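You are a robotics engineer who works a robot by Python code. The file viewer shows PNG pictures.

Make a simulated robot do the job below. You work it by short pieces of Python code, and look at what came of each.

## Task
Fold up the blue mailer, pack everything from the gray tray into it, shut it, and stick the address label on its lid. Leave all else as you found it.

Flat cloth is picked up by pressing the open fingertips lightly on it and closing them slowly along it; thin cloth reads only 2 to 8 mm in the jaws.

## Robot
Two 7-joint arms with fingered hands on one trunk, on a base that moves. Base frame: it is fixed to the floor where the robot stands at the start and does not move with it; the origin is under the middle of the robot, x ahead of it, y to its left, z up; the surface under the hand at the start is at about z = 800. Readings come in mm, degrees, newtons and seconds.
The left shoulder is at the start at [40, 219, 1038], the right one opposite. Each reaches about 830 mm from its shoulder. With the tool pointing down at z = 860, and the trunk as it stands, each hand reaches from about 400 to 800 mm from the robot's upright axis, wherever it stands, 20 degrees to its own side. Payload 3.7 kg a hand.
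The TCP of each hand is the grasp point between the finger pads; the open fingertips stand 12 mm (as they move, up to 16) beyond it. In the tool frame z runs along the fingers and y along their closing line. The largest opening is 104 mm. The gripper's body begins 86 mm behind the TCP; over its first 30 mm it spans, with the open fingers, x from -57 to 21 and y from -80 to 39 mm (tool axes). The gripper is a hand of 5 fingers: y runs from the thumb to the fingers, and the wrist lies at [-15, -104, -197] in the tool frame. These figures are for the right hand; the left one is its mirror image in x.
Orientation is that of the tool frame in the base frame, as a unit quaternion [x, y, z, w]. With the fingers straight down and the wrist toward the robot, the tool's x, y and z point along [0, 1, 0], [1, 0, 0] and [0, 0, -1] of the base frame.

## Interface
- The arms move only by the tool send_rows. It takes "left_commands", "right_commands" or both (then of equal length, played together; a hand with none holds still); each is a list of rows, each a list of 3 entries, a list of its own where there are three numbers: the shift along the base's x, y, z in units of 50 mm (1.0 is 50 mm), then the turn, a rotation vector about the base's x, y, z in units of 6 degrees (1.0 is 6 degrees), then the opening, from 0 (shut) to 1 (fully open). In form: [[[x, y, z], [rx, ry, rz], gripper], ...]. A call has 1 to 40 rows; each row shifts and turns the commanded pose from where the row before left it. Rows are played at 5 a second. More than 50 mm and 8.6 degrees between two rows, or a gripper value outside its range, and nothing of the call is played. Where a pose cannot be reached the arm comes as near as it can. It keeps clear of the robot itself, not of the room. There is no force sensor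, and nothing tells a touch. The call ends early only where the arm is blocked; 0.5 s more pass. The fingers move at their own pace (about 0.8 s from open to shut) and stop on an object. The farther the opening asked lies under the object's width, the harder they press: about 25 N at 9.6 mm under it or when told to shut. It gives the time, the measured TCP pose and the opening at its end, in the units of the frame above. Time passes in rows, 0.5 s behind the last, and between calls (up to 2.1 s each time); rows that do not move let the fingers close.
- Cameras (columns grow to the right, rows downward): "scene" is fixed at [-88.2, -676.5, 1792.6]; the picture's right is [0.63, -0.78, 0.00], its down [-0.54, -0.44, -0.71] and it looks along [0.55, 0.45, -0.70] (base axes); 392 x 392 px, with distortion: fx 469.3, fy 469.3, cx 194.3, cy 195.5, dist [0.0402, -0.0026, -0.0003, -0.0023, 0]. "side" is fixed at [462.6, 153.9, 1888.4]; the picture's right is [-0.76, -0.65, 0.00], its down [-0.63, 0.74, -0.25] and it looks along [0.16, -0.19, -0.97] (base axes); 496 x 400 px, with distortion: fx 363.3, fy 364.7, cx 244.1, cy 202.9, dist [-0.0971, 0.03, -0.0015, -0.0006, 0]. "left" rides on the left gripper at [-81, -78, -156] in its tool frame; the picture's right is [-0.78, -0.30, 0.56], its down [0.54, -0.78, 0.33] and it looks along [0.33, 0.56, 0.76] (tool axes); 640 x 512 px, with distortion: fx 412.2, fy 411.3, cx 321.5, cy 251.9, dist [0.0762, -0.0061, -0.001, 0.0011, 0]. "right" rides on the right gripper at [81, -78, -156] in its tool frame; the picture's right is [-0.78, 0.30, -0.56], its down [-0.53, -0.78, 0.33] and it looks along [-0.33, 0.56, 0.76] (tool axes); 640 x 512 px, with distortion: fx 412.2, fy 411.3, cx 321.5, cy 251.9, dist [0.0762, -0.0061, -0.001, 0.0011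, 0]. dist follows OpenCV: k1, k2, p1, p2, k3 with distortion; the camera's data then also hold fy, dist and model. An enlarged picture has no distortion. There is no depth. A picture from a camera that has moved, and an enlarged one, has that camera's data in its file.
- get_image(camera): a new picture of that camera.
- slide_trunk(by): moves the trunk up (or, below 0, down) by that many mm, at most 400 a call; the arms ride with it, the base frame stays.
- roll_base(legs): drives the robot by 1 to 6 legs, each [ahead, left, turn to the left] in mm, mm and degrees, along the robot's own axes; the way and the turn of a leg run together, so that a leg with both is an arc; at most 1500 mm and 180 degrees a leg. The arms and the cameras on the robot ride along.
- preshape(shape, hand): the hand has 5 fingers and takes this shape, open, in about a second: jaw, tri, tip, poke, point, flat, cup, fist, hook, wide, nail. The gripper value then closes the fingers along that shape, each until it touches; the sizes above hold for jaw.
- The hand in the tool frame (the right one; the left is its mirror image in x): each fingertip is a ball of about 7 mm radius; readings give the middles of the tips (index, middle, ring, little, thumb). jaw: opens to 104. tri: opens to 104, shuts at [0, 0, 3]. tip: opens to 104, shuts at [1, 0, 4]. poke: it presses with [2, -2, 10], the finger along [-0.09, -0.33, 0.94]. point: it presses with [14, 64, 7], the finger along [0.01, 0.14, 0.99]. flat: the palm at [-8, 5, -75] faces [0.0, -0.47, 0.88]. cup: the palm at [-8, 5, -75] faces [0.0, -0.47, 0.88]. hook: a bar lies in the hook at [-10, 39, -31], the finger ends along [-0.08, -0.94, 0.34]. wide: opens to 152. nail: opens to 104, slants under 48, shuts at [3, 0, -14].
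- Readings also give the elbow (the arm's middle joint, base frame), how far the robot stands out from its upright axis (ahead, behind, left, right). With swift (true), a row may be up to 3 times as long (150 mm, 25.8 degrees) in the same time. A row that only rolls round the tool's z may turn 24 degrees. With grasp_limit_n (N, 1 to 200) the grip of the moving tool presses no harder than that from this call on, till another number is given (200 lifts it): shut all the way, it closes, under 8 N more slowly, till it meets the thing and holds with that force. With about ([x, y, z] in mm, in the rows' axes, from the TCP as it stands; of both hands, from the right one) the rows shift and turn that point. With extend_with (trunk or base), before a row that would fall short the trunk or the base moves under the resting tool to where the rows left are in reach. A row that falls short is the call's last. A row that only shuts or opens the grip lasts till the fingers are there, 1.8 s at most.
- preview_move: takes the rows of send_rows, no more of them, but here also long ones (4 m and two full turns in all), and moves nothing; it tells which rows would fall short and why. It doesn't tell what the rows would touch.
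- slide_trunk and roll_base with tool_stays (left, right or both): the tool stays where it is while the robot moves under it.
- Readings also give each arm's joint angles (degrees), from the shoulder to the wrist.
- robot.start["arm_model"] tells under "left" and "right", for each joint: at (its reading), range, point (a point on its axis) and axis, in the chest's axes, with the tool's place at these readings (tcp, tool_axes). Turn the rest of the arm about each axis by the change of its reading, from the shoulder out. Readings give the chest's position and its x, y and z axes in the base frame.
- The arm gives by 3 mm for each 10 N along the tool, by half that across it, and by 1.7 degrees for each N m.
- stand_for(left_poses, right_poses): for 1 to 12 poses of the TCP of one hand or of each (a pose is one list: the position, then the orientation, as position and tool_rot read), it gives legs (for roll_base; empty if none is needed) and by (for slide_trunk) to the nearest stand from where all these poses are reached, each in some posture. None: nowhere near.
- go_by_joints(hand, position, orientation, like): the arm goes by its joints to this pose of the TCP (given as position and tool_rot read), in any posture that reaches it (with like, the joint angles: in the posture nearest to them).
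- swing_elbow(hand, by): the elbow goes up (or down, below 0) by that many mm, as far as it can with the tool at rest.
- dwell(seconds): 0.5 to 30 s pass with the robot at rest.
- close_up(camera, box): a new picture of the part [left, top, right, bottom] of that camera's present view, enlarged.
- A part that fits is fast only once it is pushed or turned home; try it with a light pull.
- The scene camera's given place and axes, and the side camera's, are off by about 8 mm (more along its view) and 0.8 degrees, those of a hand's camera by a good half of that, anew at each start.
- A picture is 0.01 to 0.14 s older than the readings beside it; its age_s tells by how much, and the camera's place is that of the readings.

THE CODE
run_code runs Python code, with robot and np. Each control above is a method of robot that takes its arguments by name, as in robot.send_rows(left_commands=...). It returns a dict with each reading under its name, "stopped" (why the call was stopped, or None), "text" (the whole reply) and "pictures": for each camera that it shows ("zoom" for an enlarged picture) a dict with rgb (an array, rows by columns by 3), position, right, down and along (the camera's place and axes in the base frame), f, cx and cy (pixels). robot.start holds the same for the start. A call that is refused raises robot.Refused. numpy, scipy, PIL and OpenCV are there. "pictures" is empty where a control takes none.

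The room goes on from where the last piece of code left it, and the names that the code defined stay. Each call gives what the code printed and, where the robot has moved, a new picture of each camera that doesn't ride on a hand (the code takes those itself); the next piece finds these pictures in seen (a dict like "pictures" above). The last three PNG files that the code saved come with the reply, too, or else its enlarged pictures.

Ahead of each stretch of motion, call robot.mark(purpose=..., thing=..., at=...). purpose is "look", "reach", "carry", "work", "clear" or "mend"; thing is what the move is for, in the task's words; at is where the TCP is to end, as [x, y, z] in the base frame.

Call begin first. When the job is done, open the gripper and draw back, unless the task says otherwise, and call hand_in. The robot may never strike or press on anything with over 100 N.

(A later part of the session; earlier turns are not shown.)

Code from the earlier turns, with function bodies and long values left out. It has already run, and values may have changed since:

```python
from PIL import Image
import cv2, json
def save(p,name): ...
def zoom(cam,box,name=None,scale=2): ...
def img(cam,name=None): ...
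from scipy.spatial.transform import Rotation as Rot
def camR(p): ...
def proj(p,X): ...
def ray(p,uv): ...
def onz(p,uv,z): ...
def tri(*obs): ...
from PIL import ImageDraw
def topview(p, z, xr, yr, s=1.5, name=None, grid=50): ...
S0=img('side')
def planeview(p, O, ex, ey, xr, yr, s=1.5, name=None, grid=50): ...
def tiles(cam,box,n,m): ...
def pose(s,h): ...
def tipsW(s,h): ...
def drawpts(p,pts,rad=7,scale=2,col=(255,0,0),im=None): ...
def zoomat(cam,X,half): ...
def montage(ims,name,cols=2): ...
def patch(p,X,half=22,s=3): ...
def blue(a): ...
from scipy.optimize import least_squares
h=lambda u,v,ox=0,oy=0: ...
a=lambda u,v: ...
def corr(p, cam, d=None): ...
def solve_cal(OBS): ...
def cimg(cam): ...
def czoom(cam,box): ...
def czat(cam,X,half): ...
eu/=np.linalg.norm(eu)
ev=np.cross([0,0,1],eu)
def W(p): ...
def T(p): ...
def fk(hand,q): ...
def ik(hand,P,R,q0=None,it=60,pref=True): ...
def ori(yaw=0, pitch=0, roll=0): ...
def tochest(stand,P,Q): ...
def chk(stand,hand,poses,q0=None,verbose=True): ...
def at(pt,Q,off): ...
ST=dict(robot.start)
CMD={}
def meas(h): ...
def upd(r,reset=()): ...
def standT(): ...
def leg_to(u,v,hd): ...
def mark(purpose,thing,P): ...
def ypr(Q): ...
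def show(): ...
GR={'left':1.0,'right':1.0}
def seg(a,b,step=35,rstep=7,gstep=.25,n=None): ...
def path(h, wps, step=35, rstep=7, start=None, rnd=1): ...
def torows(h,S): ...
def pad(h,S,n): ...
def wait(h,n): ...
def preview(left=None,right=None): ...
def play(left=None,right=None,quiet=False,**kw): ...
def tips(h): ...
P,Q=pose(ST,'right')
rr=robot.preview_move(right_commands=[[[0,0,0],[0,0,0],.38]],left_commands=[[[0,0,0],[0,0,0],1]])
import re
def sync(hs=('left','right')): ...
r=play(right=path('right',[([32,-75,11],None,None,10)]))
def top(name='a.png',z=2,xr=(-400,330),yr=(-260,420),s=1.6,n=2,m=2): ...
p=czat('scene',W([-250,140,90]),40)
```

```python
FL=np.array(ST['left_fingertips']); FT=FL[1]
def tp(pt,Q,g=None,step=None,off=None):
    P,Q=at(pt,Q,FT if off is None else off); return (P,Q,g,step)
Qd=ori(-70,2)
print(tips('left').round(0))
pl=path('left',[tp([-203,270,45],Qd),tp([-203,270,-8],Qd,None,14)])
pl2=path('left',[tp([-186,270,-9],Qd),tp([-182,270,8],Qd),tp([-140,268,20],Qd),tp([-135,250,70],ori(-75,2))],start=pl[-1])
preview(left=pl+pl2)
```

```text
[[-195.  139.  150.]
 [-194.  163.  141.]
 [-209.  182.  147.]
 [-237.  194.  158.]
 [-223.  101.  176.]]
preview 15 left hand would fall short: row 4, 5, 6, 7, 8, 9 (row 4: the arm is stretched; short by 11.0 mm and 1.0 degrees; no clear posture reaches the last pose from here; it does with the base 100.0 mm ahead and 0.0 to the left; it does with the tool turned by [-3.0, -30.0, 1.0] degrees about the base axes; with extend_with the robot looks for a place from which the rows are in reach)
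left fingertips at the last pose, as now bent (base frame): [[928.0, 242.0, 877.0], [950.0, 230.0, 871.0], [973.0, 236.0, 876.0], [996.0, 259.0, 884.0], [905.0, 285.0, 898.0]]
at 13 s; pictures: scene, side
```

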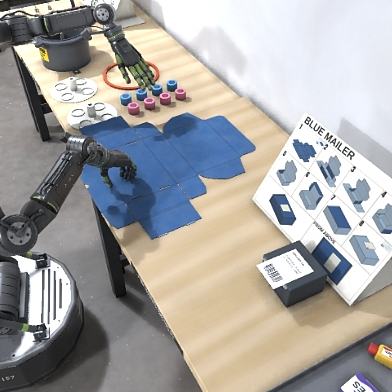

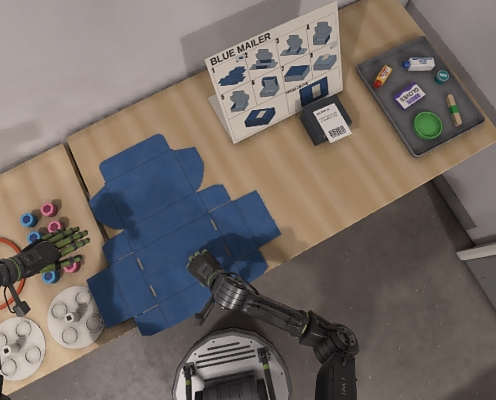

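```python
def arc(R,ang,off=9,v0=86): 
    a_=np.radians(ang); return v0+R*np.cos(a_)+off*np.sin(a_), 1+R*np.sin(a_)-off*np.cos(a_)
Lp=[('dust',at([-203,265,-9],ori(-70,2),FT)),('dust2',at([-135,262,20],ori(-70,2),FT))]
for ang,R,yw in ((30,160,-78),(60,130,-90),(90,115,-100),(120,110,-100)):
    v,z=arc(R,ang); Lp.append((str(ang),at([-105,v,z],ori(yw,2),FT)))
Lp+=[('earB0',at([-190,97,40],ori(-100,0),FT))]
for stand in [(-144,-470,-17.4,150),(-200,-460,-25,130),(-220,-470,-30,130)]:
    print(stand); chk(stand,'left',Lp,q0=ST['left_joint angles']); chk(stand,'right',[('hold',CMD['right'])],q0=ST['right_joint angles'])
```

```text
(-144, -470, -17.4, 150)
left dust err 0.0 margin 19 [ 58.  29. -37.  21.  88. -65. -82.] elbow [ 287.  361. -138.] wrist [ 552.  451. -226.]
left dust2 err 0.0 margin 36 [ 55.  28. -39.  38.  82. -63. -65.] elbow [ 281.  359. -150.] wrist [ 570.  385. -197.]
left 30 err 0.0 margin 45 [ 57.  32. -43.  49.  85. -70. -61.] elbow [ 280.  375. -136.] wrist [ 573.  363. -144.]
left 60 err 0.0 margin 41 [ 58.  40. -50.  64.  95. -74. -62.] elbow [ 259.  413. -121.] wrist [ 548.  359. -108.]
left 90 err 0.0 margin 39 [ 58.  45. -55.  74. 101. -76. -65.] elbow [ 244.  434. -113.] wrist [ 524.  347. -101.]
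left 120 err 0.0 margin 45 [ 51.  52. -54.  90.  99. -70. -58.] elbow [ 207.  460. -122.] wrist [ 470.  331. -116.]
left earB0 err 0.0 margin 39 [ 49.  50. -52.  66. 102. -76. -80.] elbow [ 211.  451. -132.] wrist [ 501.  423. -169.]
right hold err 0.0 margin 32 [ 35.  33. -58. 112.  31. -67.  26.] elbow [ 204. -375. -221.] wrist [ 353. -125. -180.]
(-200, -460, -25, 130)
left dust err 0.0 margin 51 [ 44.  44. -39.  53.  89. -59. -60.] elbow [ 215.  431. -159.] wrist [ 502.  465. -206.]
left dust2 err 0.0 margin 56 [ 48.  40. -41.  58.  82. -59. -48.] elbow [ 236.  413. -156.] wrist [ 528.  402. -177.]
left 30 err 0.0 margin 49 [ 53.  42. -44.  65.  85. -66. -47.] elbow [ 244.  420. -136.] wrist [ 534.  381. -124.]
left 60 err 0.0 margin 44 [ 55.  48. -48.  77.  94. -71. -50.] elbow [ 227.  447. -117.] wrist [510. 374. -88.]
left 90 err 0.0 margin 43 [ 55.  52. -51.  85.  99. -72. -54.] elbow [ 214.  461. -109.] wrist [488. 359. -81.]
left 120 err 0.0 margin 45 [ 48.  58. -51.  99.  97. -66. -47.] elbow [ 182.  480. -113.] wrist [437. 335. -96.]
left earB0 err 0.0 margin 45 [ 41.  58. -46.  81. 101. -70. -68.] elbow [ 167.  482. -125.] wrist [ 455.  431. -149.]
right hold err 0.0 margin 35 [ 40.  33. -59. 109.  41. -65.  17.] elbow [ 224. -376. -203.] wrist [ 381. -132. -160.]
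(-220, -470, -30, 130)
left dust err 0.0 margin 53 [ 40.  48. -36.  55.  90. -58. -57.] elbow [ 193.  449. -157.] wrist [ 479.  495. -206.]
left dust2 err 0.0 margin 57 [ 45.  44. -39.  60.  82. -58. -46.] elbow [ 217.  431. -155.] wrist [ 510.  435. -177.]
left 30 err 0.0 margin 50 [ 50.  46. -41.  67.  85. -65. -45.] elbow [ 226.  437. -136.] wrist [ 518.  414. -124.]
left 60 err 0.0 margin 45 [ 51.  52. -44.  78.  93. -70. -48.] elbow [ 208.  461. -117.] wrist [494. 405. -88.]
left 90 err 0.0 margin 43 [ 51.  56. -47.  86.  99. -72. -52.] elbow [ 194.  474. -109.] wrist [473. 388. -81.]
left 120 err 0.0 margin 44 [ 43.  61. -47. 100.  96. -65. -45.] elbow [ 162.  490. -111.] wrist [425. 360. -96.]
left earB0 err 0.0 margin 46 [ 35.  62. -40.  82. 101. -69. -67.] elbow [ 145.  493. -123.] wrist [ 435.  457. -149.]
right hold err 0.0 margin 43 [ 44.  28. -60. 101.  46. -64.  10.] elbow [ 246. -351. -199.] wrist [ 410. -110. -160.]
at 13 s; pictures: none, as the robot has not moved
```

```python
mark('reach','blue mailer',at([-203,266,-8],Qd,FT)[0])
r=upd(robot.roll_base(legs=[leg_to(-172,-470,-21)],tool_stays='right')); 
CMD['left']=meas('left'); sync(); show(); print(tips('left').round(0))
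pl=path('left',[tp([-203,266,45],Qd),tp([-203,266,-8],Qd,None,14)])
pl2=path('left',[tp([-186,266,-9],Qd),tp([-182,266,8],Qd),tp([-140,264,20],Qd),tp([-135,250,70],ori(-75,2))],start=pl[-1])
rr=preview(left=pl+pl2)
if 'every row' in rr['text']:
    play(left=pl); print(tips('left').round(1))
    drawpts(cimg('left'),tipsW(ST,'left'),scale=1).save('a.png')
    top('b.png',xr=(-380,-60),yr=(80,400),s=3,n=1,m=1)
```

```text
left sync [ 0.7 -1.  -0.5]
right sync [-0.6  1.3  4. ]
left P [-280.8  179.6  131.6] ypr [-75.3  -4.9  -0.3] w 0.0 flat dev [-0.7  1.   0.5] 0.0deg q [62, 49, -48, 68, 88, -77, -45]
right P [ 30.4 -73.3  15.9] ypr [19.9  0.2 -0.2] w 40.1 jaw dev [-1.   0.3  0.9] 0.3deg q [34, 30, -55, 109, 34, -68, 19]
stand [-166.6 -472.   -21.5  150. ] t 15.6
[[-183.  193.  148.]
 [-180.  218.  141.]
 [-193.  237.  147.]
 [-221.  252.  158.]
 [-212.  158.  175.]]
preview 14 every row is in reach
left fingertips at the last pose, as now bent (base frame): [[929.0, 243.0, 876.0], [951.0, 230.0, 871.0], [974.0, 236.0, 876.0], [997.0, 258.0, 884.0], [906.0, 285.0, 897.0]]
left P [-298.6  220.8  -30. ] ypr [-70.3   1.9   0.1] w 0.0 flat dev [-0.3  1.7  0.2] 0.3deg q [53, 36, -42, 33, 93, -62, -74]
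right P [ 30.4 -73.6  16.1] ypr [19.9  0.1 -0.2] w 39.6 jaw dev [-1.   0.1  1.1] 0.3deg q [34, 30, -55, 109, 34, -68, 19]
stand [-166.6 -472.   -21.5  149.9] t 17.5
[[-204.5  241.5   -2.4]
 [-203.   267.2   -7.9]
 [-218.9  284.8   -2.7]
 [-249.5  295.     5.6]
 [-233.5  202.7   20. ]]
at 18 s; pictures: scene, side, a.png, b.png
```

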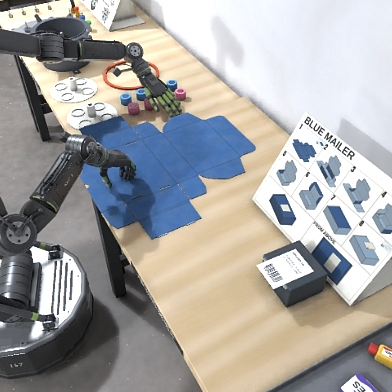

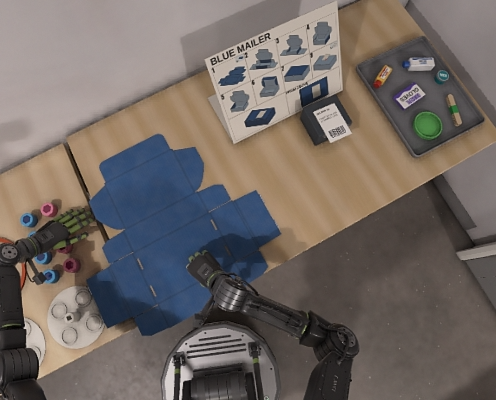

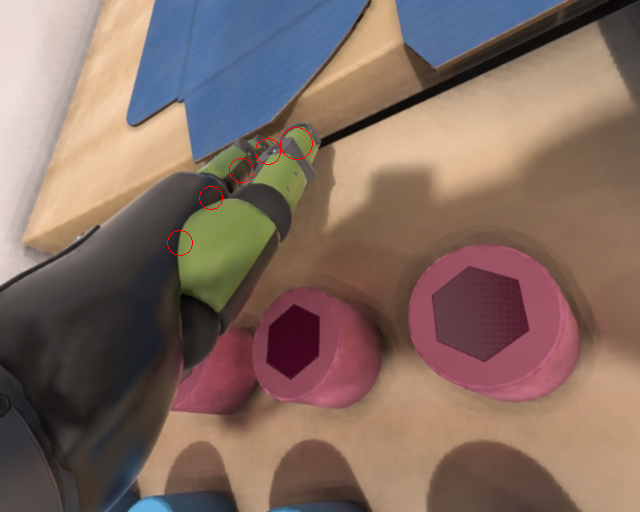

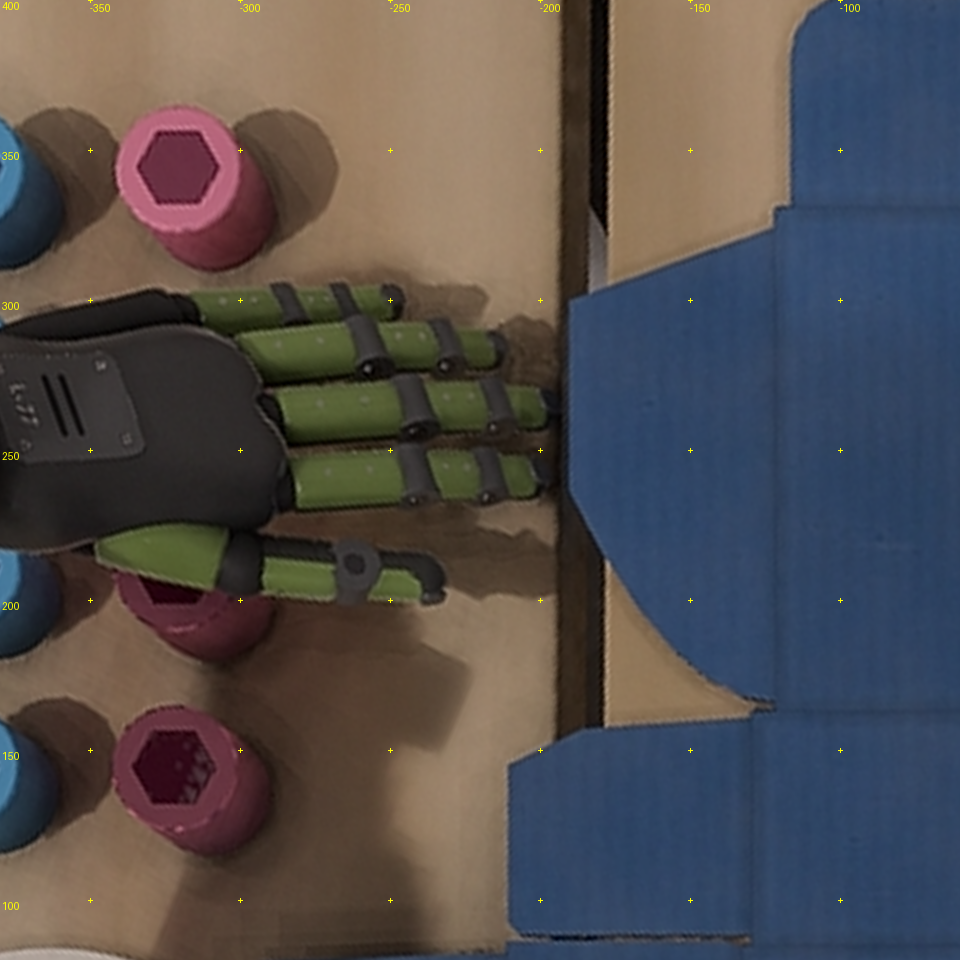

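```python
Qd2=ori(-73,2,7)
pr=path('right',[(CMD['right'][0]*[1,1,0]+[0,0,11],None,None,2)])
pl=path('left',[tp([-195,266,-11],Qd2,None,5),tp([-187.5,266,-9.5],Qd2,None,4),tp([-187,266,2],Qd2,None,6),tp([-182,266,10],Qd2,None,6),tp([-165,265,15],Qd2,None,9),tp([-148,264,18],Qd2,None,9)])
mark('work','blue mailer',pl[-1][0])
play(left=pl,right=pr); print(tips('left').round(1))
img('left','a.png'); p=czat('scene',W([-100,230,20]),60); drawpts(p,tipsW(ST,'left')).save('b.png')
```

```text
left P [-246.3  225.3   -5.6] ypr [-72.8   1.8   7. ] w 96.0 flat dev [ 0.1  0.5 -0.2] 0.3deg q [52, 37, -47, 48, 87, -55, -64]
right P [ 31.2 -72.5  15.1] ypr [19.7  0.7 -0.2] w 38.1 jaw dev [-0.2  1.1  4.1] 0.8deg q [34, 30, -55, 109, 34, -67, 19]
stand [-166.6 -472.   -21.5  149.1] t 20.6
[[-150.5  238.8   20.2]
 [-149.1  263.7   16.9]
 [-162.8  282.5   25.2]
 [-192.2  295.6   36.8]
 [-180.4  199.    39.3]]
at 21 s; pictures: scene, side, a.png, b.png
```

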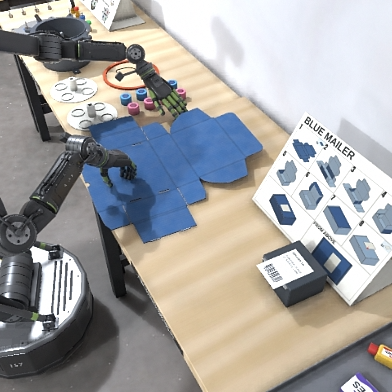

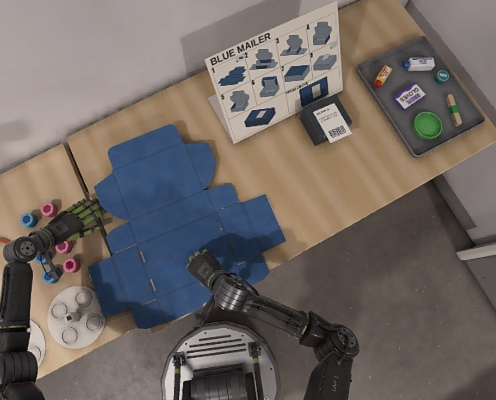

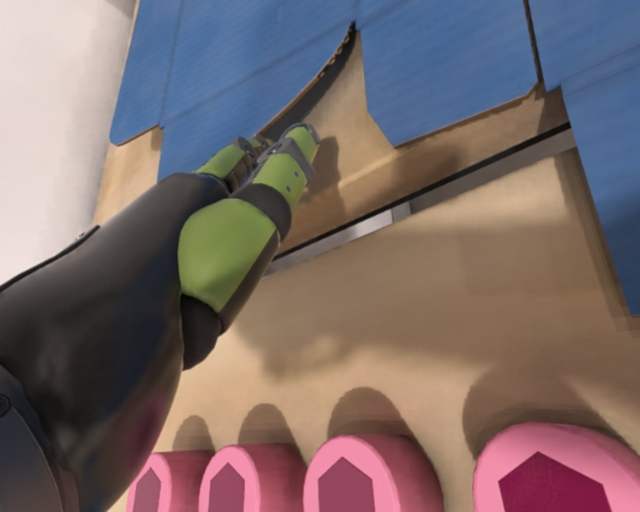

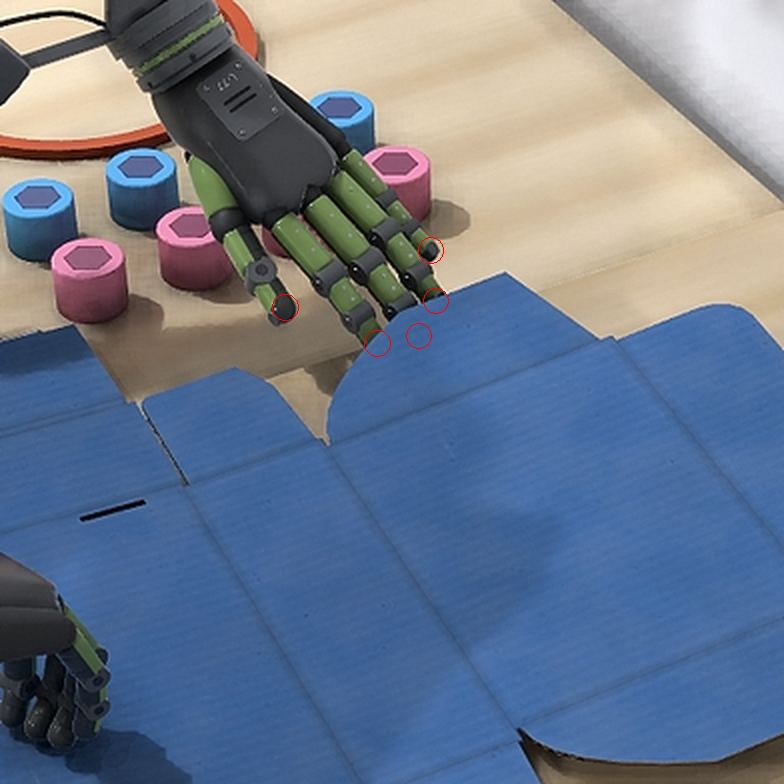

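```python
TH=2.5
def mir(P): return [(-x,y) for x,y in P]
earB=[(129,88),(207,88),(210.5,91.5),(210.5,145),(186,157),(129,161)]
earF=[(x,-y) for x,y in earB]
outer=[(132,-86.5),(210.7,-86.5),(210.7,86.5),(132,86.5)]
strip=[(210.7,-82.5),(217,-82.5),(217,82.5),(210.7,82.5)]
inner=[(217,-82.5),(293.3,-79.6),(293.3,-61),(296.3,-59),(296.3,-31),(293.3,-29),(293.3,29),(296.3,31),(296.3,59),(293.3,61),(293.3,79.6),(217,82.5)]
dust=[(121.5,166),(132,167.5),(144,173),(155,182),(166,196),(178,214),(190,237),(190,300),(121.5,324)]
tuck=[(-116.5,331),(116.5,331),(116.5,383),(115,391),(111,397),(104,401.5),(96,403),(-96,403),(-104,401.5),(-111,397),(-115,391),(-116.5,383)]
# name: parent, polygon, hinge point, axis
PAN={'floor':(None,[(-132,-86),(132,-86),(132,86),(-132,86)],None,None),
'F':('floor',[(-129,-86),(129,-86),(129,-164),(11,-164),(7,-156),(0,-153.5),(-7,-156),(-11,-164),(-129,-164)],(0,-86),(-1,0,0)),
'B':('floor',[(-129,86),(129,86),(129,163.5),(-129,163.5)],(0,86),(1,0,0)),
'lid':('B',[(-121.5,163.5),(121.5,163.5),(121.5,331),(-121.5,331)],(0,163.5),(1,0,0)),
'tuck':('lid',tuck,(0,331),(1,0,0))}
for s_,f,sg in (('R',lambda P:P,1),('L',mir,-1)):
    ax=(0,-sg,0)
    PAN['eB'+s_]=('B',f(earB),(129*sg,0),ax);PAN['eF'+s_]=('F',f(earF),(129*sg,0),ax)
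    PAN['o'+s_]=('floor',f(outer),(132*sg,0),ax);PAN['s'+s_]=('o'+s_,f(strip),(210.7*sg,0),ax);PAN['i'+s_]=('s'+s_,f(inner),(217*sg,0),ax)
    PAN['d'+s_]=('lid',f(dust),(121.5*sg,0),ax)
BX={k:0. for k in list(PAN)[1:]+['u','v','yaw','z','rx','ry']}
def frames(b):
    Fr={'floor':(Rot.from_euler('ZYX',[b['yaw'],b['ry'],b['rx']],degrees=True).as_matrix(),np.array([b['u'],b['v'],b['z']+TH/2]))}
    for k,(par,poly,hp,ax) in PAN.items():
        if par is None: continue
        R,t=Fr[par]; Ri=cv2.Rodrigues(np.array(ax,float)*np.radians(b[k]))[0]; p=np.array([hp[0],hp[1],0.])
        Fr[k]=(R@Ri,t+R@(p-Ri@p))
    return Fr
def bpt(b,k,x,y,z=0):
    R,t=frames(b)[k]; return R@np.array([x,y,z],float)+t
def polys(b):
    Fr=frames(b); return {k:np.c_[np.array(PAN[k][1],float),np.zeros(len(PAN[k][1]))]@Fr[k][0].T+Fr[k][1] for k in PAN}
from matplotlib.path import Path as MPath
```

```text
Traceback (most recent call last):
  File "code24", line 34, in <module>
    from matplotlib.path import Path as MPath
ModuleNotFoundError: No module named 'matplotlib'
at 21 s; pictures: none, as the robot has not moved
```

```python
from scipy.ndimage import map_coordinates, gaussian_filter
def inpoly(P,xy,m=0):
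    P=np.array(P,float); x,y=xy[:,0:1],xy[:,1:2]; x1,y1=P[:,0],P[:,1]; x2,y2=np.roll(x1,-1),np.roll(y1,-1)
    with np.errstate(all='ignore'): c=((y1>y)!=(y2>y))&(x<(x2-x1)*(y-y1)/(y2-y1)+x1)
    return c.sum(1)%2==1
SAMP=[]
for k,(par,poly,hp,ax) in PAN.items():
    P=np.array(poly,float)
    for a_,b_ in zip(P,np.roll(P,-1,0)):
        L=np.linalg.norm(b_-a_)
        if L<9: continue
        n=max(1,int(L/9))
        for t in (np.arange(n)+.5)/n: SAMP.append((k,a_+(b_-a_)*t,(b_-a_)/L))
SK=np.array([s[0] for s in SAMP]);SP=np.array([list(s[1])+[0] for s in SAMP]);SD=np.array([list(s[2])+[0] for s in SAMP])
SI={k:np.where(SK==k)[0] for k in PAN}
def samples(b):
    Fr=frames(b); X=np.zeros_like(SP);D=np.zeros_like(SP)
    for k,i in SI.items(): X[i]=SP[i]@Fr[k][0].T+Fr[k][1]; D[i]=SD[i]@Fr[k][0].T
    return X,D,Fr
def visible(b,X,Fr,o):
    vis=np.ones(len(X),bool)
    for k,(R,t) in Fr.items():
        ol=(o-t)@R; Xl=(X-t)@R; d=Xl-ol
        with np.errstate(all='ignore'): s=-ol[2]/d[:,2]
        hit=(s>0)&((1-s)*np.linalg.norm(d,axis=1)>4)&(SK!=k)
        hit&=inpoly(PAN[k][1],ol[:2]+s[:,None]*d[:,:2]); vis&=~hit
    return vis
def feats(p):
    if 'ft' not in p:
        a_=p['rgb'].astype(float); bl=(a_[...,2]-a_[...,0])/(a_.sum(-1)+25)
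        p['ft']=(gaussian_filter(bl,.8),gaussian_filter(np.log(a_.sum(-1)+25),.8))
    return p['ft']
def fit(b,pics,free,rads=(8,5,3,2),picks=(),prior=.02,verbose=True):
    b=dict(b); b0=dict(b)
    for rad in rads:
        X,D,Fr=samples(b); cons=[]
        for p in pics:
            o=T(p['position']); vis=visible(b,X,Fr,o); uv=proj(p,W(X)); tg=proj(p,W(X+D))-uv
            ln=np.linalg.norm(tg,axis=1); tg/=ln[:,None]+1e-9; nr=np.c_[-tg[:,1],tg[:,0]]
            sc=p['f']/np.maximum((W(X)-p['position'])@p['along'],1); H,Wd=p['rgb'].shape[:2]
            ok=vis&(uv[:,0]>4)&(uv[:,0]<Wd-5)&(uv[:,1]>4)&(uv[:,1]<H-5)&(ln>.2*sc)
            idx=np.where(ok)[0]
            if not len(idx): continue
            ts=np.linspace(-rad,rad,33); bl,lu=feats(p)
            def prof(im,off):
                out=0
                for w in (-2,0,2):
                    q=uv[idx,None]+nr[idx,None]*(ts[None,:,None]*sc[idx,None,None]+off)+tg[idx,None]*w
                    out=out+map_coordinates(im,[q[...,1],q[...,0]],order=1,mode='nearest')/3
                return out
            b1,b2=prof(bl,-1.5),prof(bl,1.5); l1,l2=prof(lu,-1.5),prof(lu,1.5)
            g=(np.abs(b1-b2)*3+np.abs(l1-l2)*(np.minimum(b1,b2)>.07))*(np.maximum(b1,b2)>.07)
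            g*=np.exp(-.5*(ts/rad)**2)
            j=g.argmax(1); m=g.max(1); keep=(m>.09)&(j>0)&(j<32)
            i=idx[keep]; cons.append((p,i,uv[i]+nr[i]*(ts[j[keep]]*sc[i])[:,None],nr[i],sc[i]))
        def res(x):
            bb=dict(b); bb.update(zip(free,x)); X=W(samples(bb)[0])
            r=[((proj(p,X[i])-q)*n).sum(1)/sc for p,i,q,n,sc in cons]
            for p,uv_,k,xy in picks:
                Y=W(bpt(bb,k,*xy)); r.append(4*(proj(p,Y)-uv_)*((Y-p['position'])@p['along'])/p['f'])
            r.append(prior*(x-np.array([b0[k] for k in free]))); return np.concatenate(r)
        s=least_squares(res,np.array([b[k] for k in free],float),loss='cauchy' if not picks else 'soft_l1',f_scale=max(.8,rad/4),max_nfev=15)
        b.update(zip(free,map(float,s.x)))
    if verbose: print({k:round(b[k],1) for k in free},'med res %.2f'%np.median(np.abs(s.fun)))
    return b
def overlay(p,b,scale=2,hands=True):
    im=Image.fromarray(p['rgb']).resize((p['rgb'].shape[1]*scale,p['rgb'].shape[0]*scale),Image.LANCZOS); d=ImageDraw.Draw(im)
    X,D,Fr=samples(b); vis=visible(b,X,Fr,T(p['position']))
    for (u,v),ok in zip((proj(p,W(X))+.5)*scale-.5,vis):
        if ok: d.ellipse([u-1,v-1,u+1,v+1],fill=(255,255,0))
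    if hands:
        for h_ in ('left','right'):
            X=tipsW(ST,h_); X=[x for x in X if (x-p['position'])@p['along']>30]; drawpts(p,X,scale=scale,im=im)
    return im
def views(c=None,hs=125,hc=95):
    c=W(c if c is not None else [BX['u'],BX['v']+70,50]); return czat('side',c,hs),czat('scene',c,hc)
def look(b,ps,name='a.png'): montage([overlay(p,b,2 if p['cam'] in('side','scene') else 1) for p in ps],name,2)
V=views()
BX.update(u=7,v=4,yaw=-5.5,dL=12,B=3,lid=3)
BX=fit(BX,V,['u','v','yaw','dL','B','lid','tuck','dR'],rads=(12,8,5,3,2)); look(BX,V)
```

```text
{'u': 11.2, 'v': 4.0, 'yaw': -5.9, 'dL': 17.5, 'B': 7.5, 'lid': -3.3, 'tuck': 11.8, 'dR': 6.5} med res 0.44
at 21 s; pictures: a.png
```

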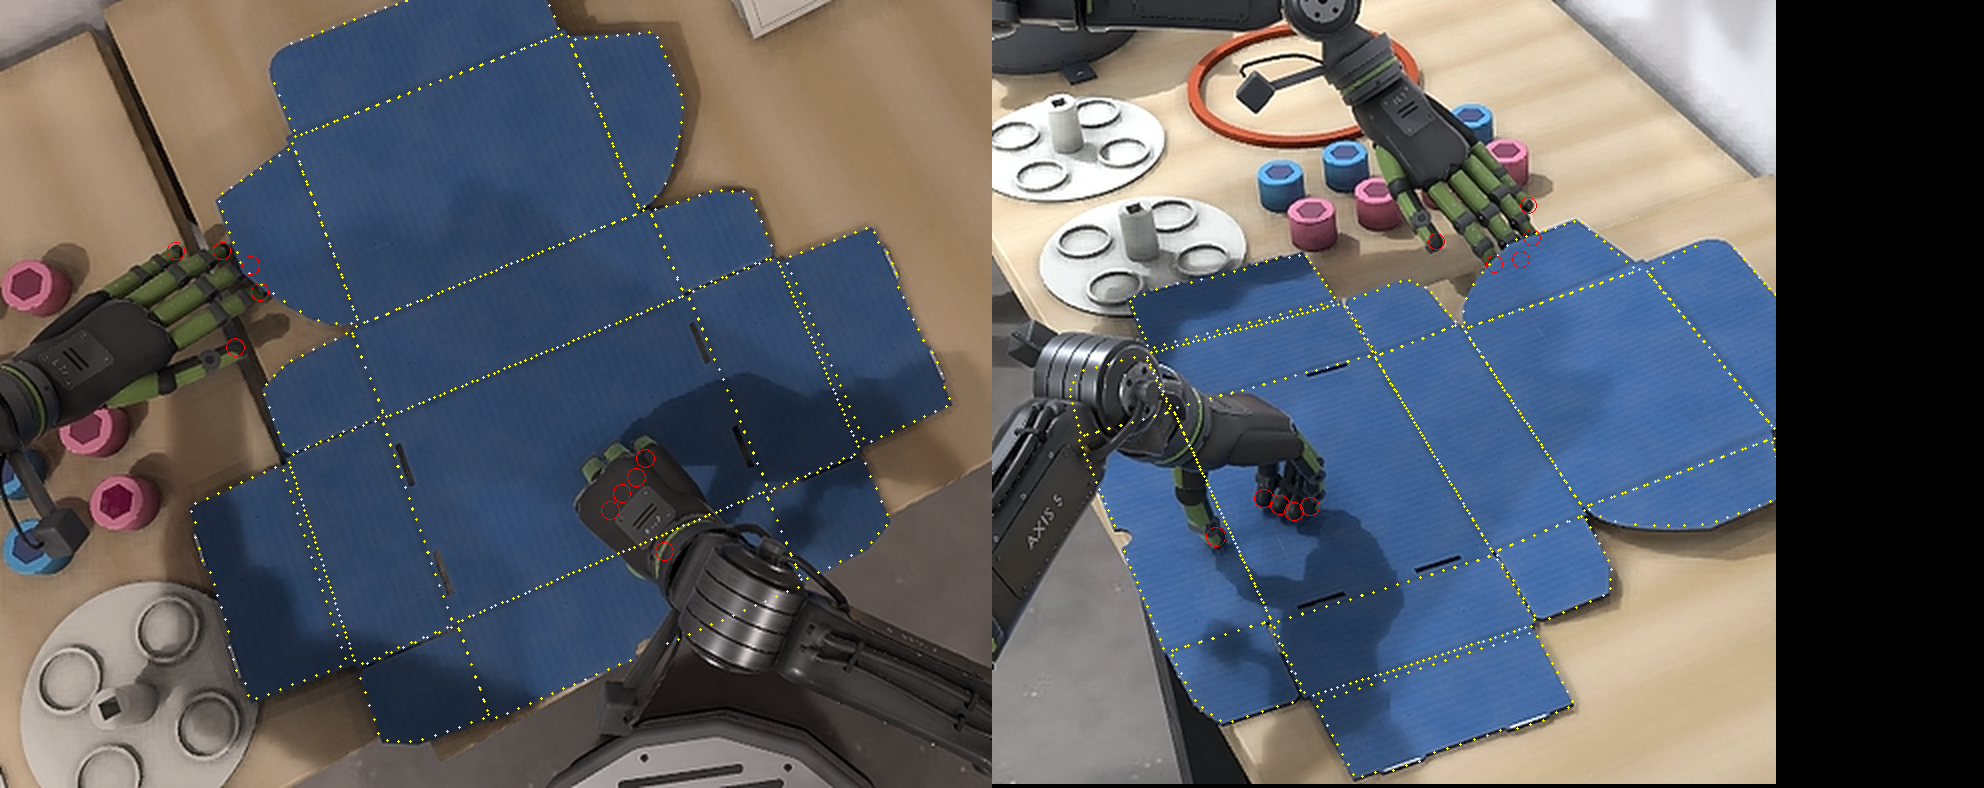

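```python
ALL=[k for k in PAN if k not in('floor','sL','sR')]
V=[czat('side',W([10,230,20]),110),czat('scene',W([10,230,20]),80),czat('side',W([10,-10,20]),125),czat('scene',W([10,-10,20]),85)]
b=dict(BX); b.update(tuck=0,dR=0,B=5,lid=0)
b=fit(b,V,['u','v','yaw','z','rx','ry']+ALL,rads=(6,4,3,2)); look(b,V[:2])
```

```text
{'u': 11.6, 'v': 3.5, 'yaw': -5.9, 'z': 2.7, 'rx': 0.5, 'ry': -0.7, 'F': -3.5, 'B': 4.2, 'lid': -0.0, 'tuck': 9.9, 'eBR': -0.1, 'eFR': 0.3, 'oR': -4.0, 'iR': 6.4, 'dR': 3.9, 'eBL': 2.5, 'eFL': 3.8, 'oL': -0.4, 'iL': 1.4, 'dL': 18.6} med res 0.37
at 21 s; pictures: a.png
```

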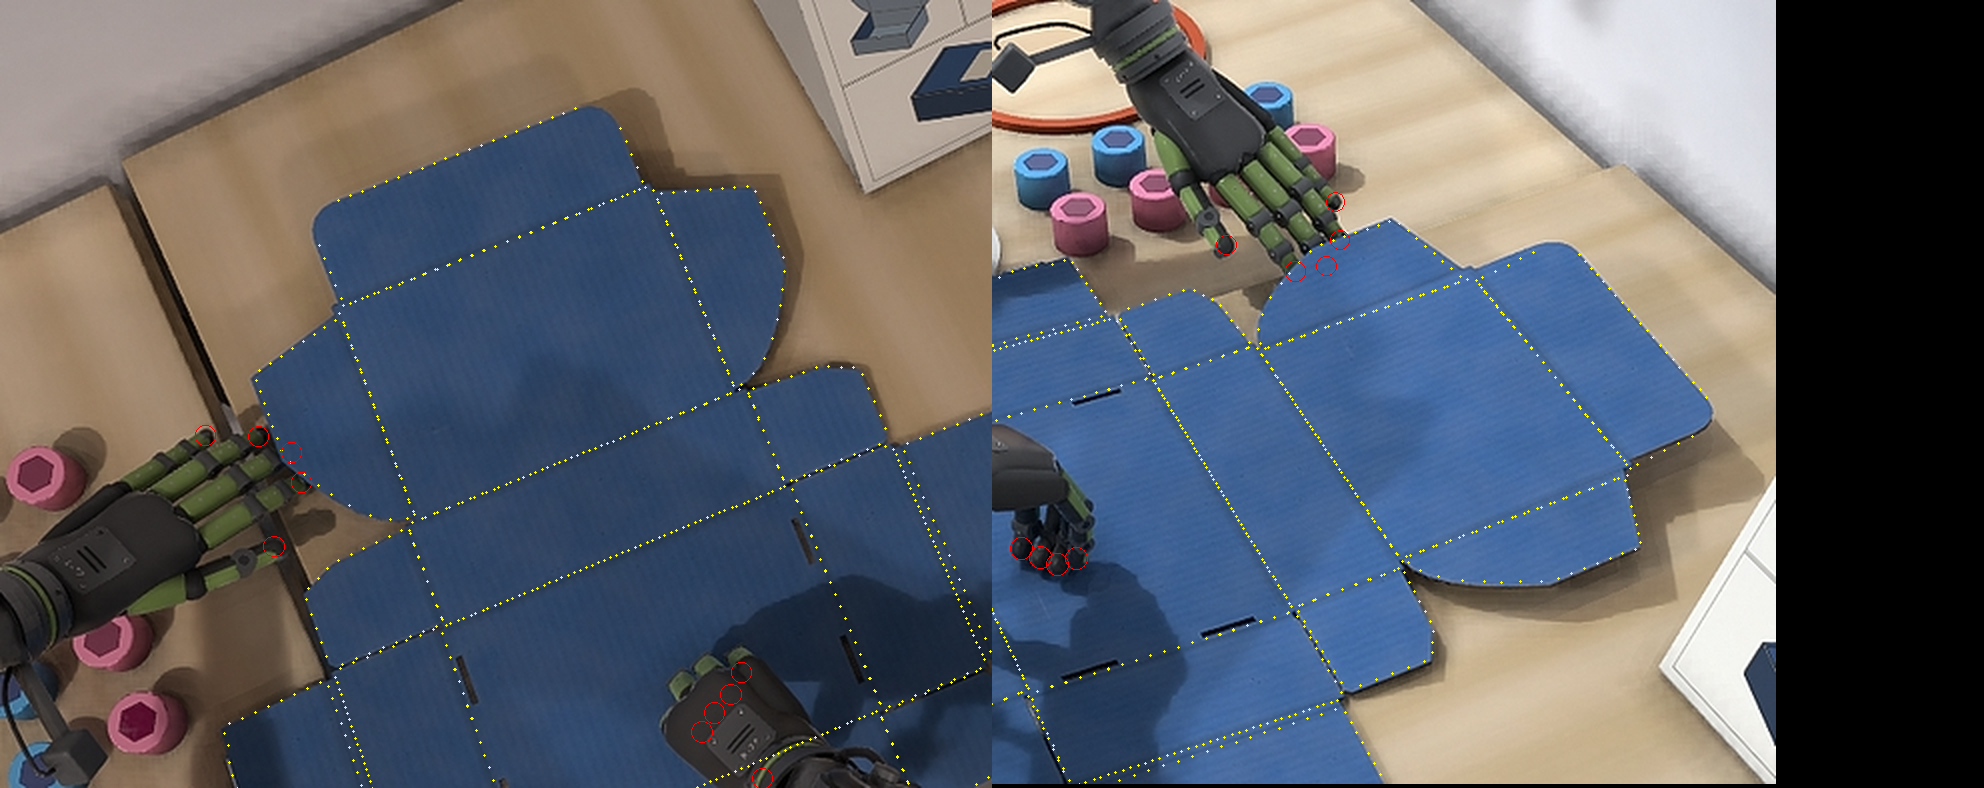

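```python
BX.update(u=11.5,v=3.6,yaw=-5.9,dL=18,B=5,lid=0,tuck=3,dR=2)
def Bp(p): return Rot.from_euler('z',BX['yaw'],degrees=True).apply(np.array(p,float))+[BX['u'],BX['v'],0]
def Bi(p): return Rot.from_euler('z',-BX['yaw'],degrees=True).apply(np.array(p,float)-[BX['u'],BX['v'],0])
def bo(yaw=0,pitch=0,roll=0): return ori(yaw+BX['yaw'],pitch,roll)
Qh=bo(28,-1)
pr=path('right',[(CMD['right'][0]+[0,8,12],None,.5,20),(Bp([25,-28,22]),Qh,.95,15),(Bp([25,-28,15]),None,None,4),(Bp([25,-28,8]),None,None,3.5)])
mark('mend','blue mailer',pr[-1][0])
play(right=pr); print(ST['right_fingertips']); print(Bi(tips('right')).round(1))
p=czat('scene',W([25,-28,20]),33); drawpts(p,tipsW(ST,'right')).save('b.png'); img('right','a.png');
```

```text
left P [-246.8  223.4   -4.9] ypr [-73.2   2.    7.1] w 96.0 flat dev [-0.4 -1.4  0.5] 0.3deg q [52, 37, -47, 48, 88, -55, -64]
right P [ 33.3 -25.8  13. ] ypr [22.   0.3 -0.5] w 94.2 jaw dev [-0.2  1.   5. ] 1.4deg q [40, 24, -55, 98, 38, -65, 12]
stand [-166.5 -472.1  -21.5  149.4] t 22.8
[[6.4, 55.0, 4.2], [-10.7, 55.1, 2.6], [-26.6, 57.1, 0.7], [-42.7, 54.2, -18.0], [0.1, -56.6, 1.6]]
[[ -6.7  18.6   9.1]
 [  8.3  26.7  10.8]
 [ 21.4  35.9  12.8]
 [ 36.9  40.7  31.7]
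 [ 51.1 -77.   11.1]]
at 23 s; pictures: scene, side, b.png, a.png
```

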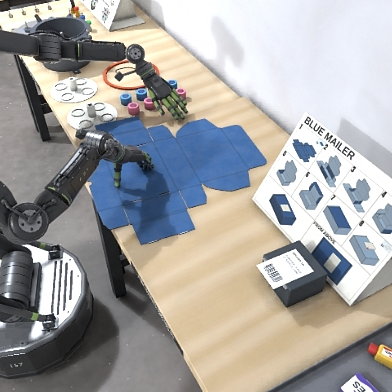

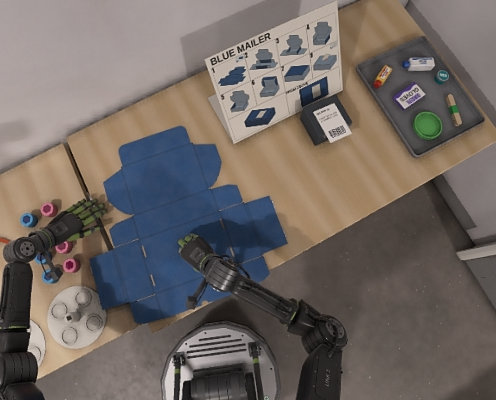

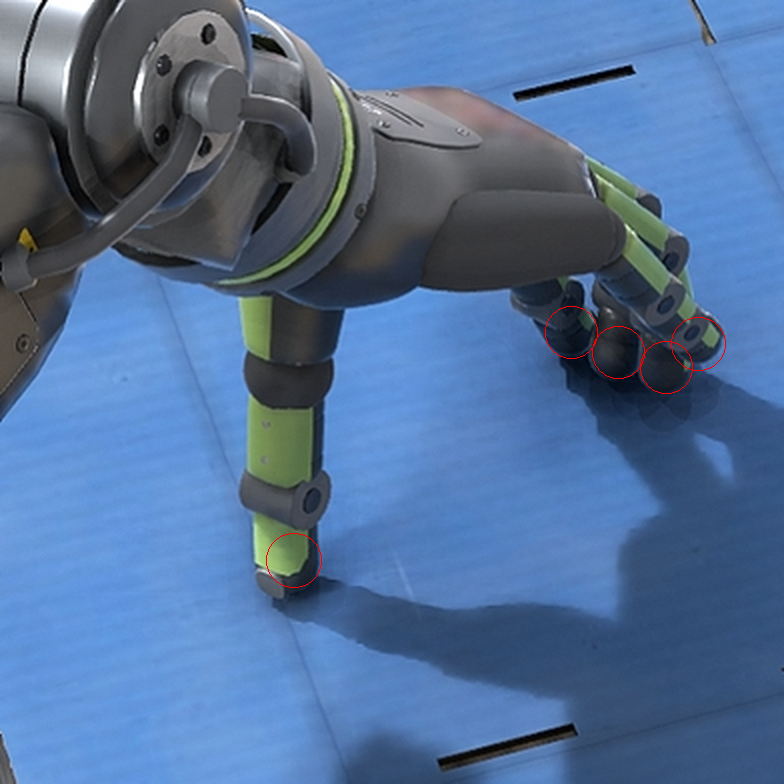

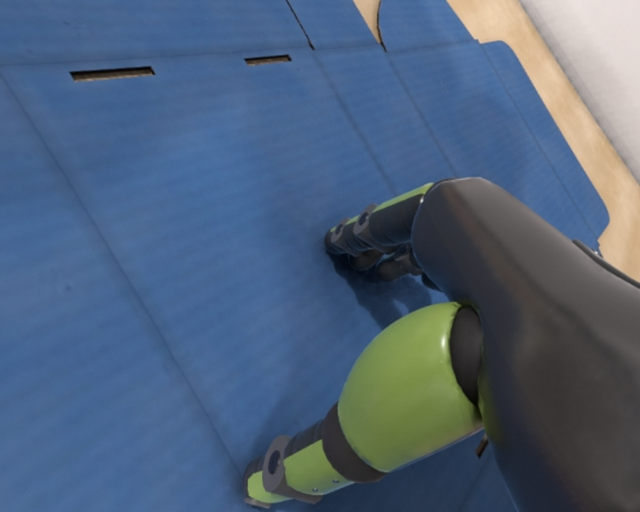

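```python
V=[czat('side',W([30,230,20]),110),czat('scene',W([30,230,20]),80),czat('side',W([10,-10,20]),125),czat('scene',W([10,-10,20]),85)]
b=dict(BX); b.update(u=18,v=6,yaw=-10,tuck=0,dR=0,B=1,lid=0,dL=8)
b=fit(b,V,['u','v','yaw','B','lid','tuck','dL','dR'],rads=(14,9,6,4,3,2)); look(b,V); img('left','b.png');
```

```text
{'u': 19.7, 'v': 8.5, 'yaw': -8.9, 'B': 0.6, 'lid': -2.4, 'tuck': 7.3, 'dL': 5.8, 'dR': 6.4} med res 0.38
at 23 s; pictures: a.png, b.png
```

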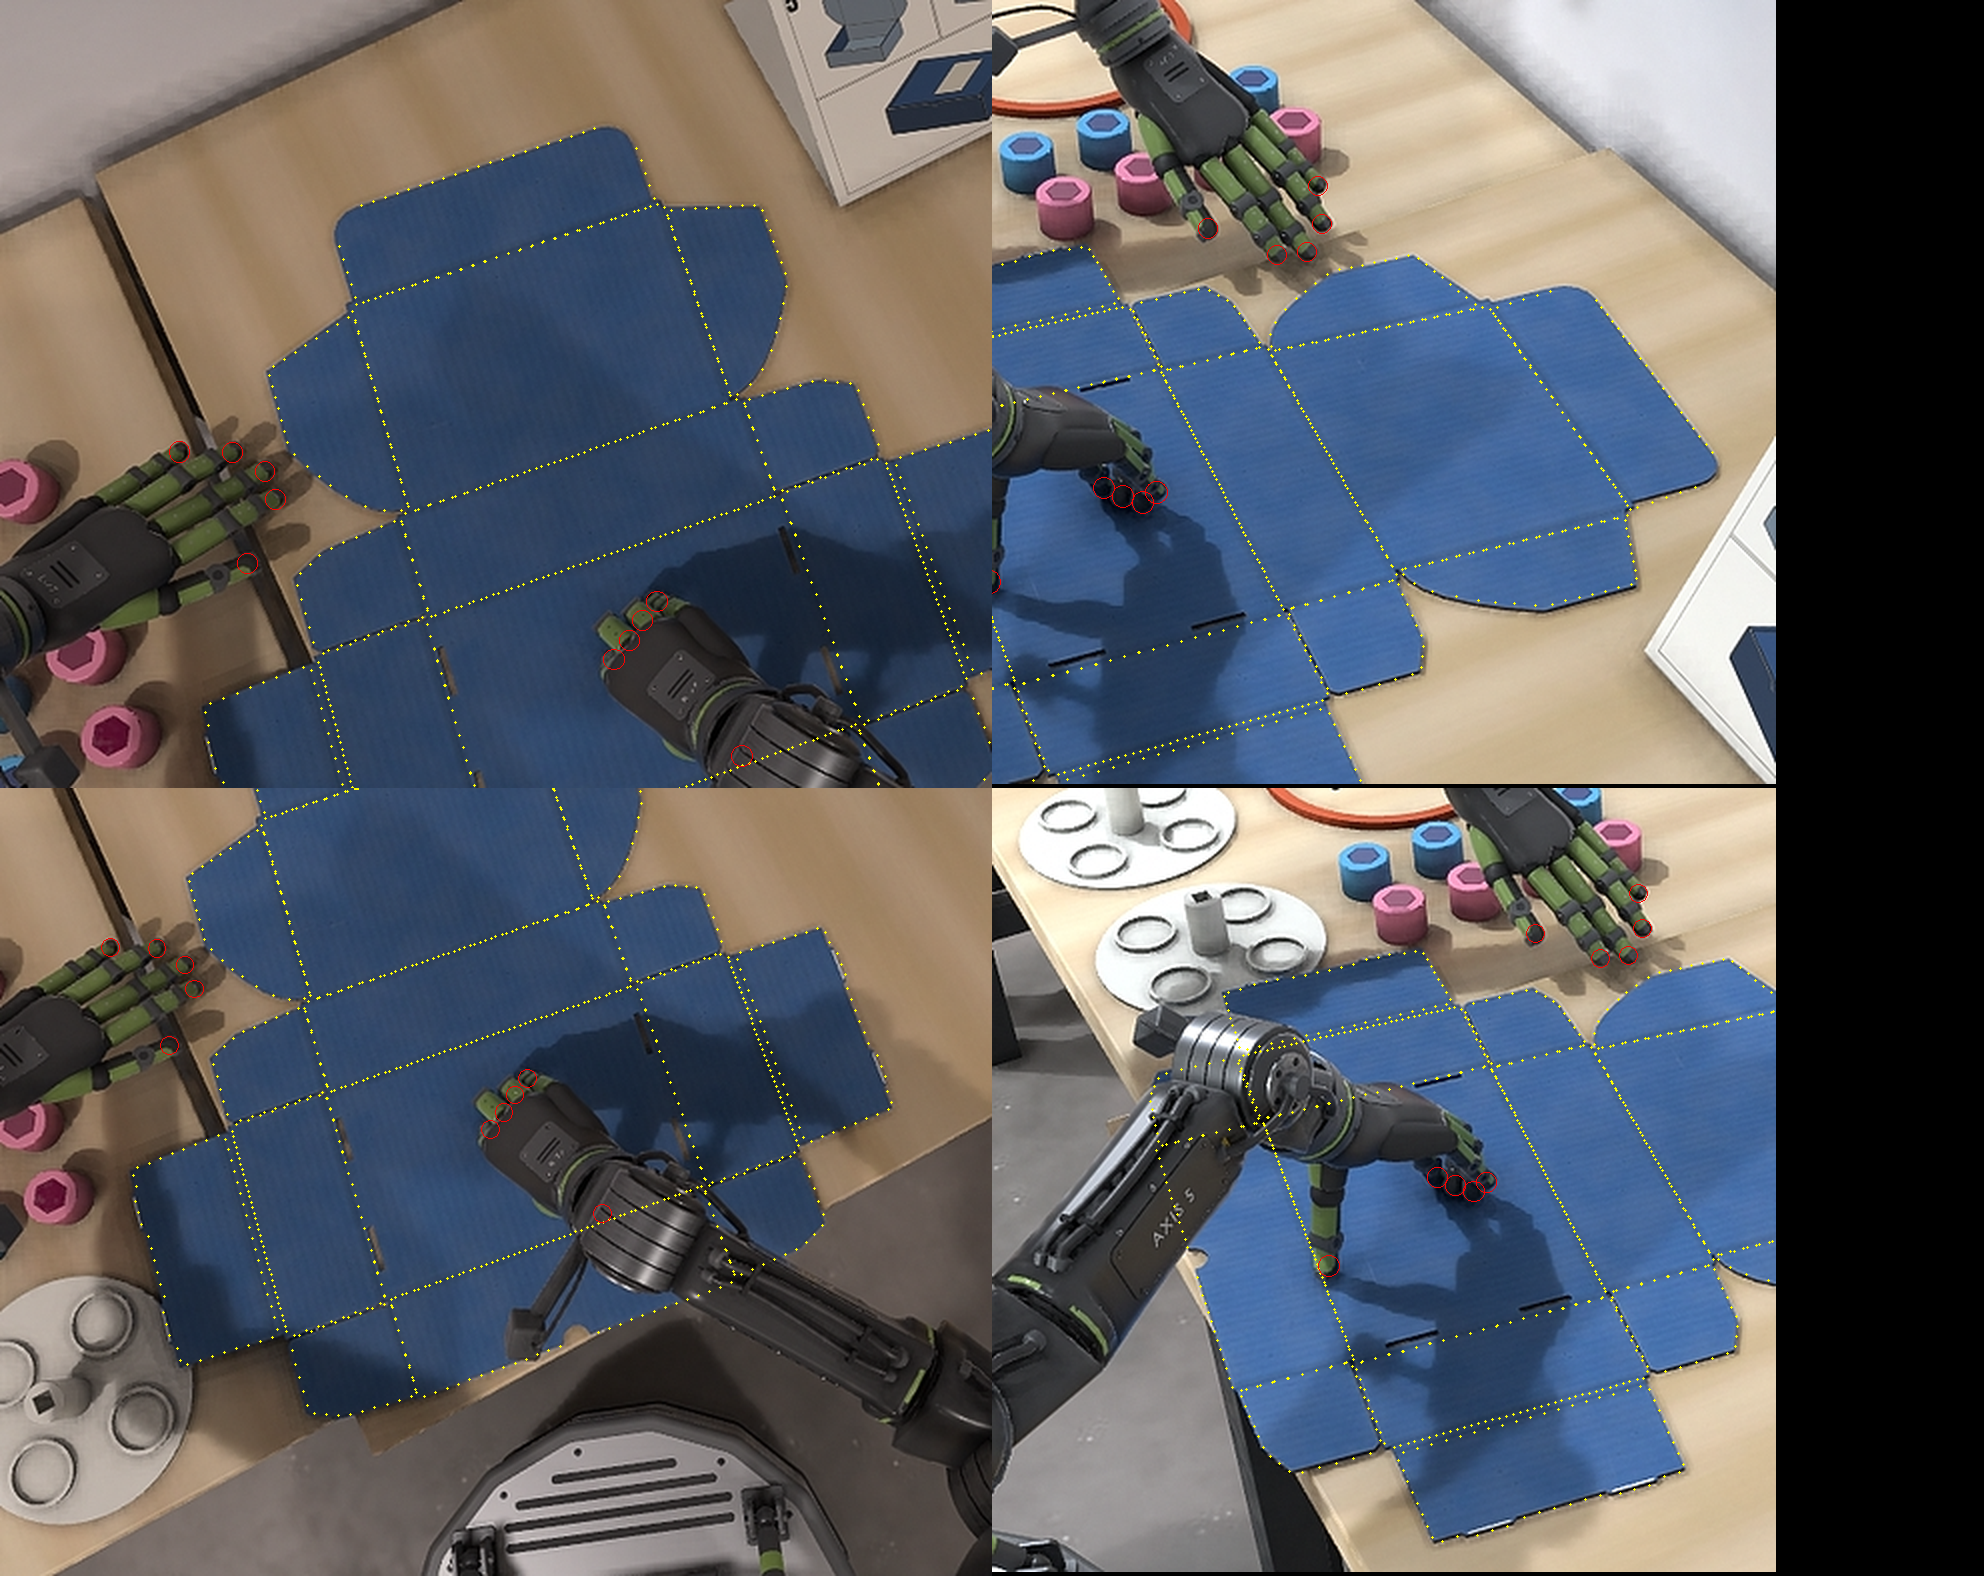

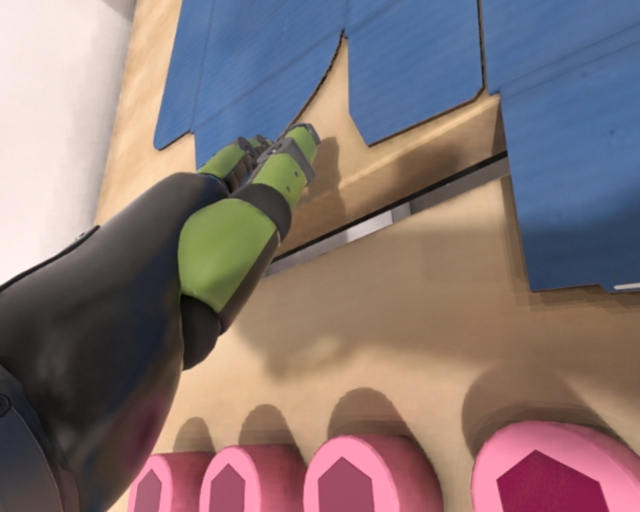

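```python
BX.update(u=19.7,v=8.5,yaw=-8.9,B=0,lid=0,tuck=0,dL=0,dR=0)
Pb=Bi(CMD['right'][0]); tgt=dict(u=-22,v=-45,yaw=0)
Pn=Pb+[tgt['u'],tgt['v'],0]; Qn=Rot.from_euler('z',8.9,degrees=True)*CMD['right'][1]
print(Pn)
pr=path('right',[(Pn,Qn,None,9)])
pl=path('left',[tp([-185,250,40],Qd2,None,20),tp([-224,224,25],Qd2,None,20)])
mark('mend','blue mailer',Pn)
play(right=pr[:3],left=pl[:3]); 
V=[czat('side',W([10,-10,20]),125),czat('scene',W([10,-10,20]),85)]
b=dict(BX); b.update(u=12,v=-3,yaw=-7); b=fit(b,V,['u','v','yaw'],rads=(16,12,9,6,4,3,2)); look(b,V)
```

```text
[ -2.91204486 -77.76285658   8.        ]
left P [-284.9  210.8   13.5] ypr [-73.2   2.1   7.1] w 96.0 flat dev [-1.3  1.   0. ] 0.3deg q [48, 45, -45, 58, 89, -57, -62]
right P [ 16.  -46.2  13. ] ypr [25.5  0.4 -0.4] w 96.5 jaw dev [-1.9  2.4  5. ] 1.5deg q [38, 26, -56, 102, 38, -65, 11]
stand [-166.5 -472.   -21.5  149.6] t 24.0
{'u': 19.6, 'v': 9.4, 'yaw': -8.8} med res 0.48
at 24 s; pictures: scene, side, a.png
```

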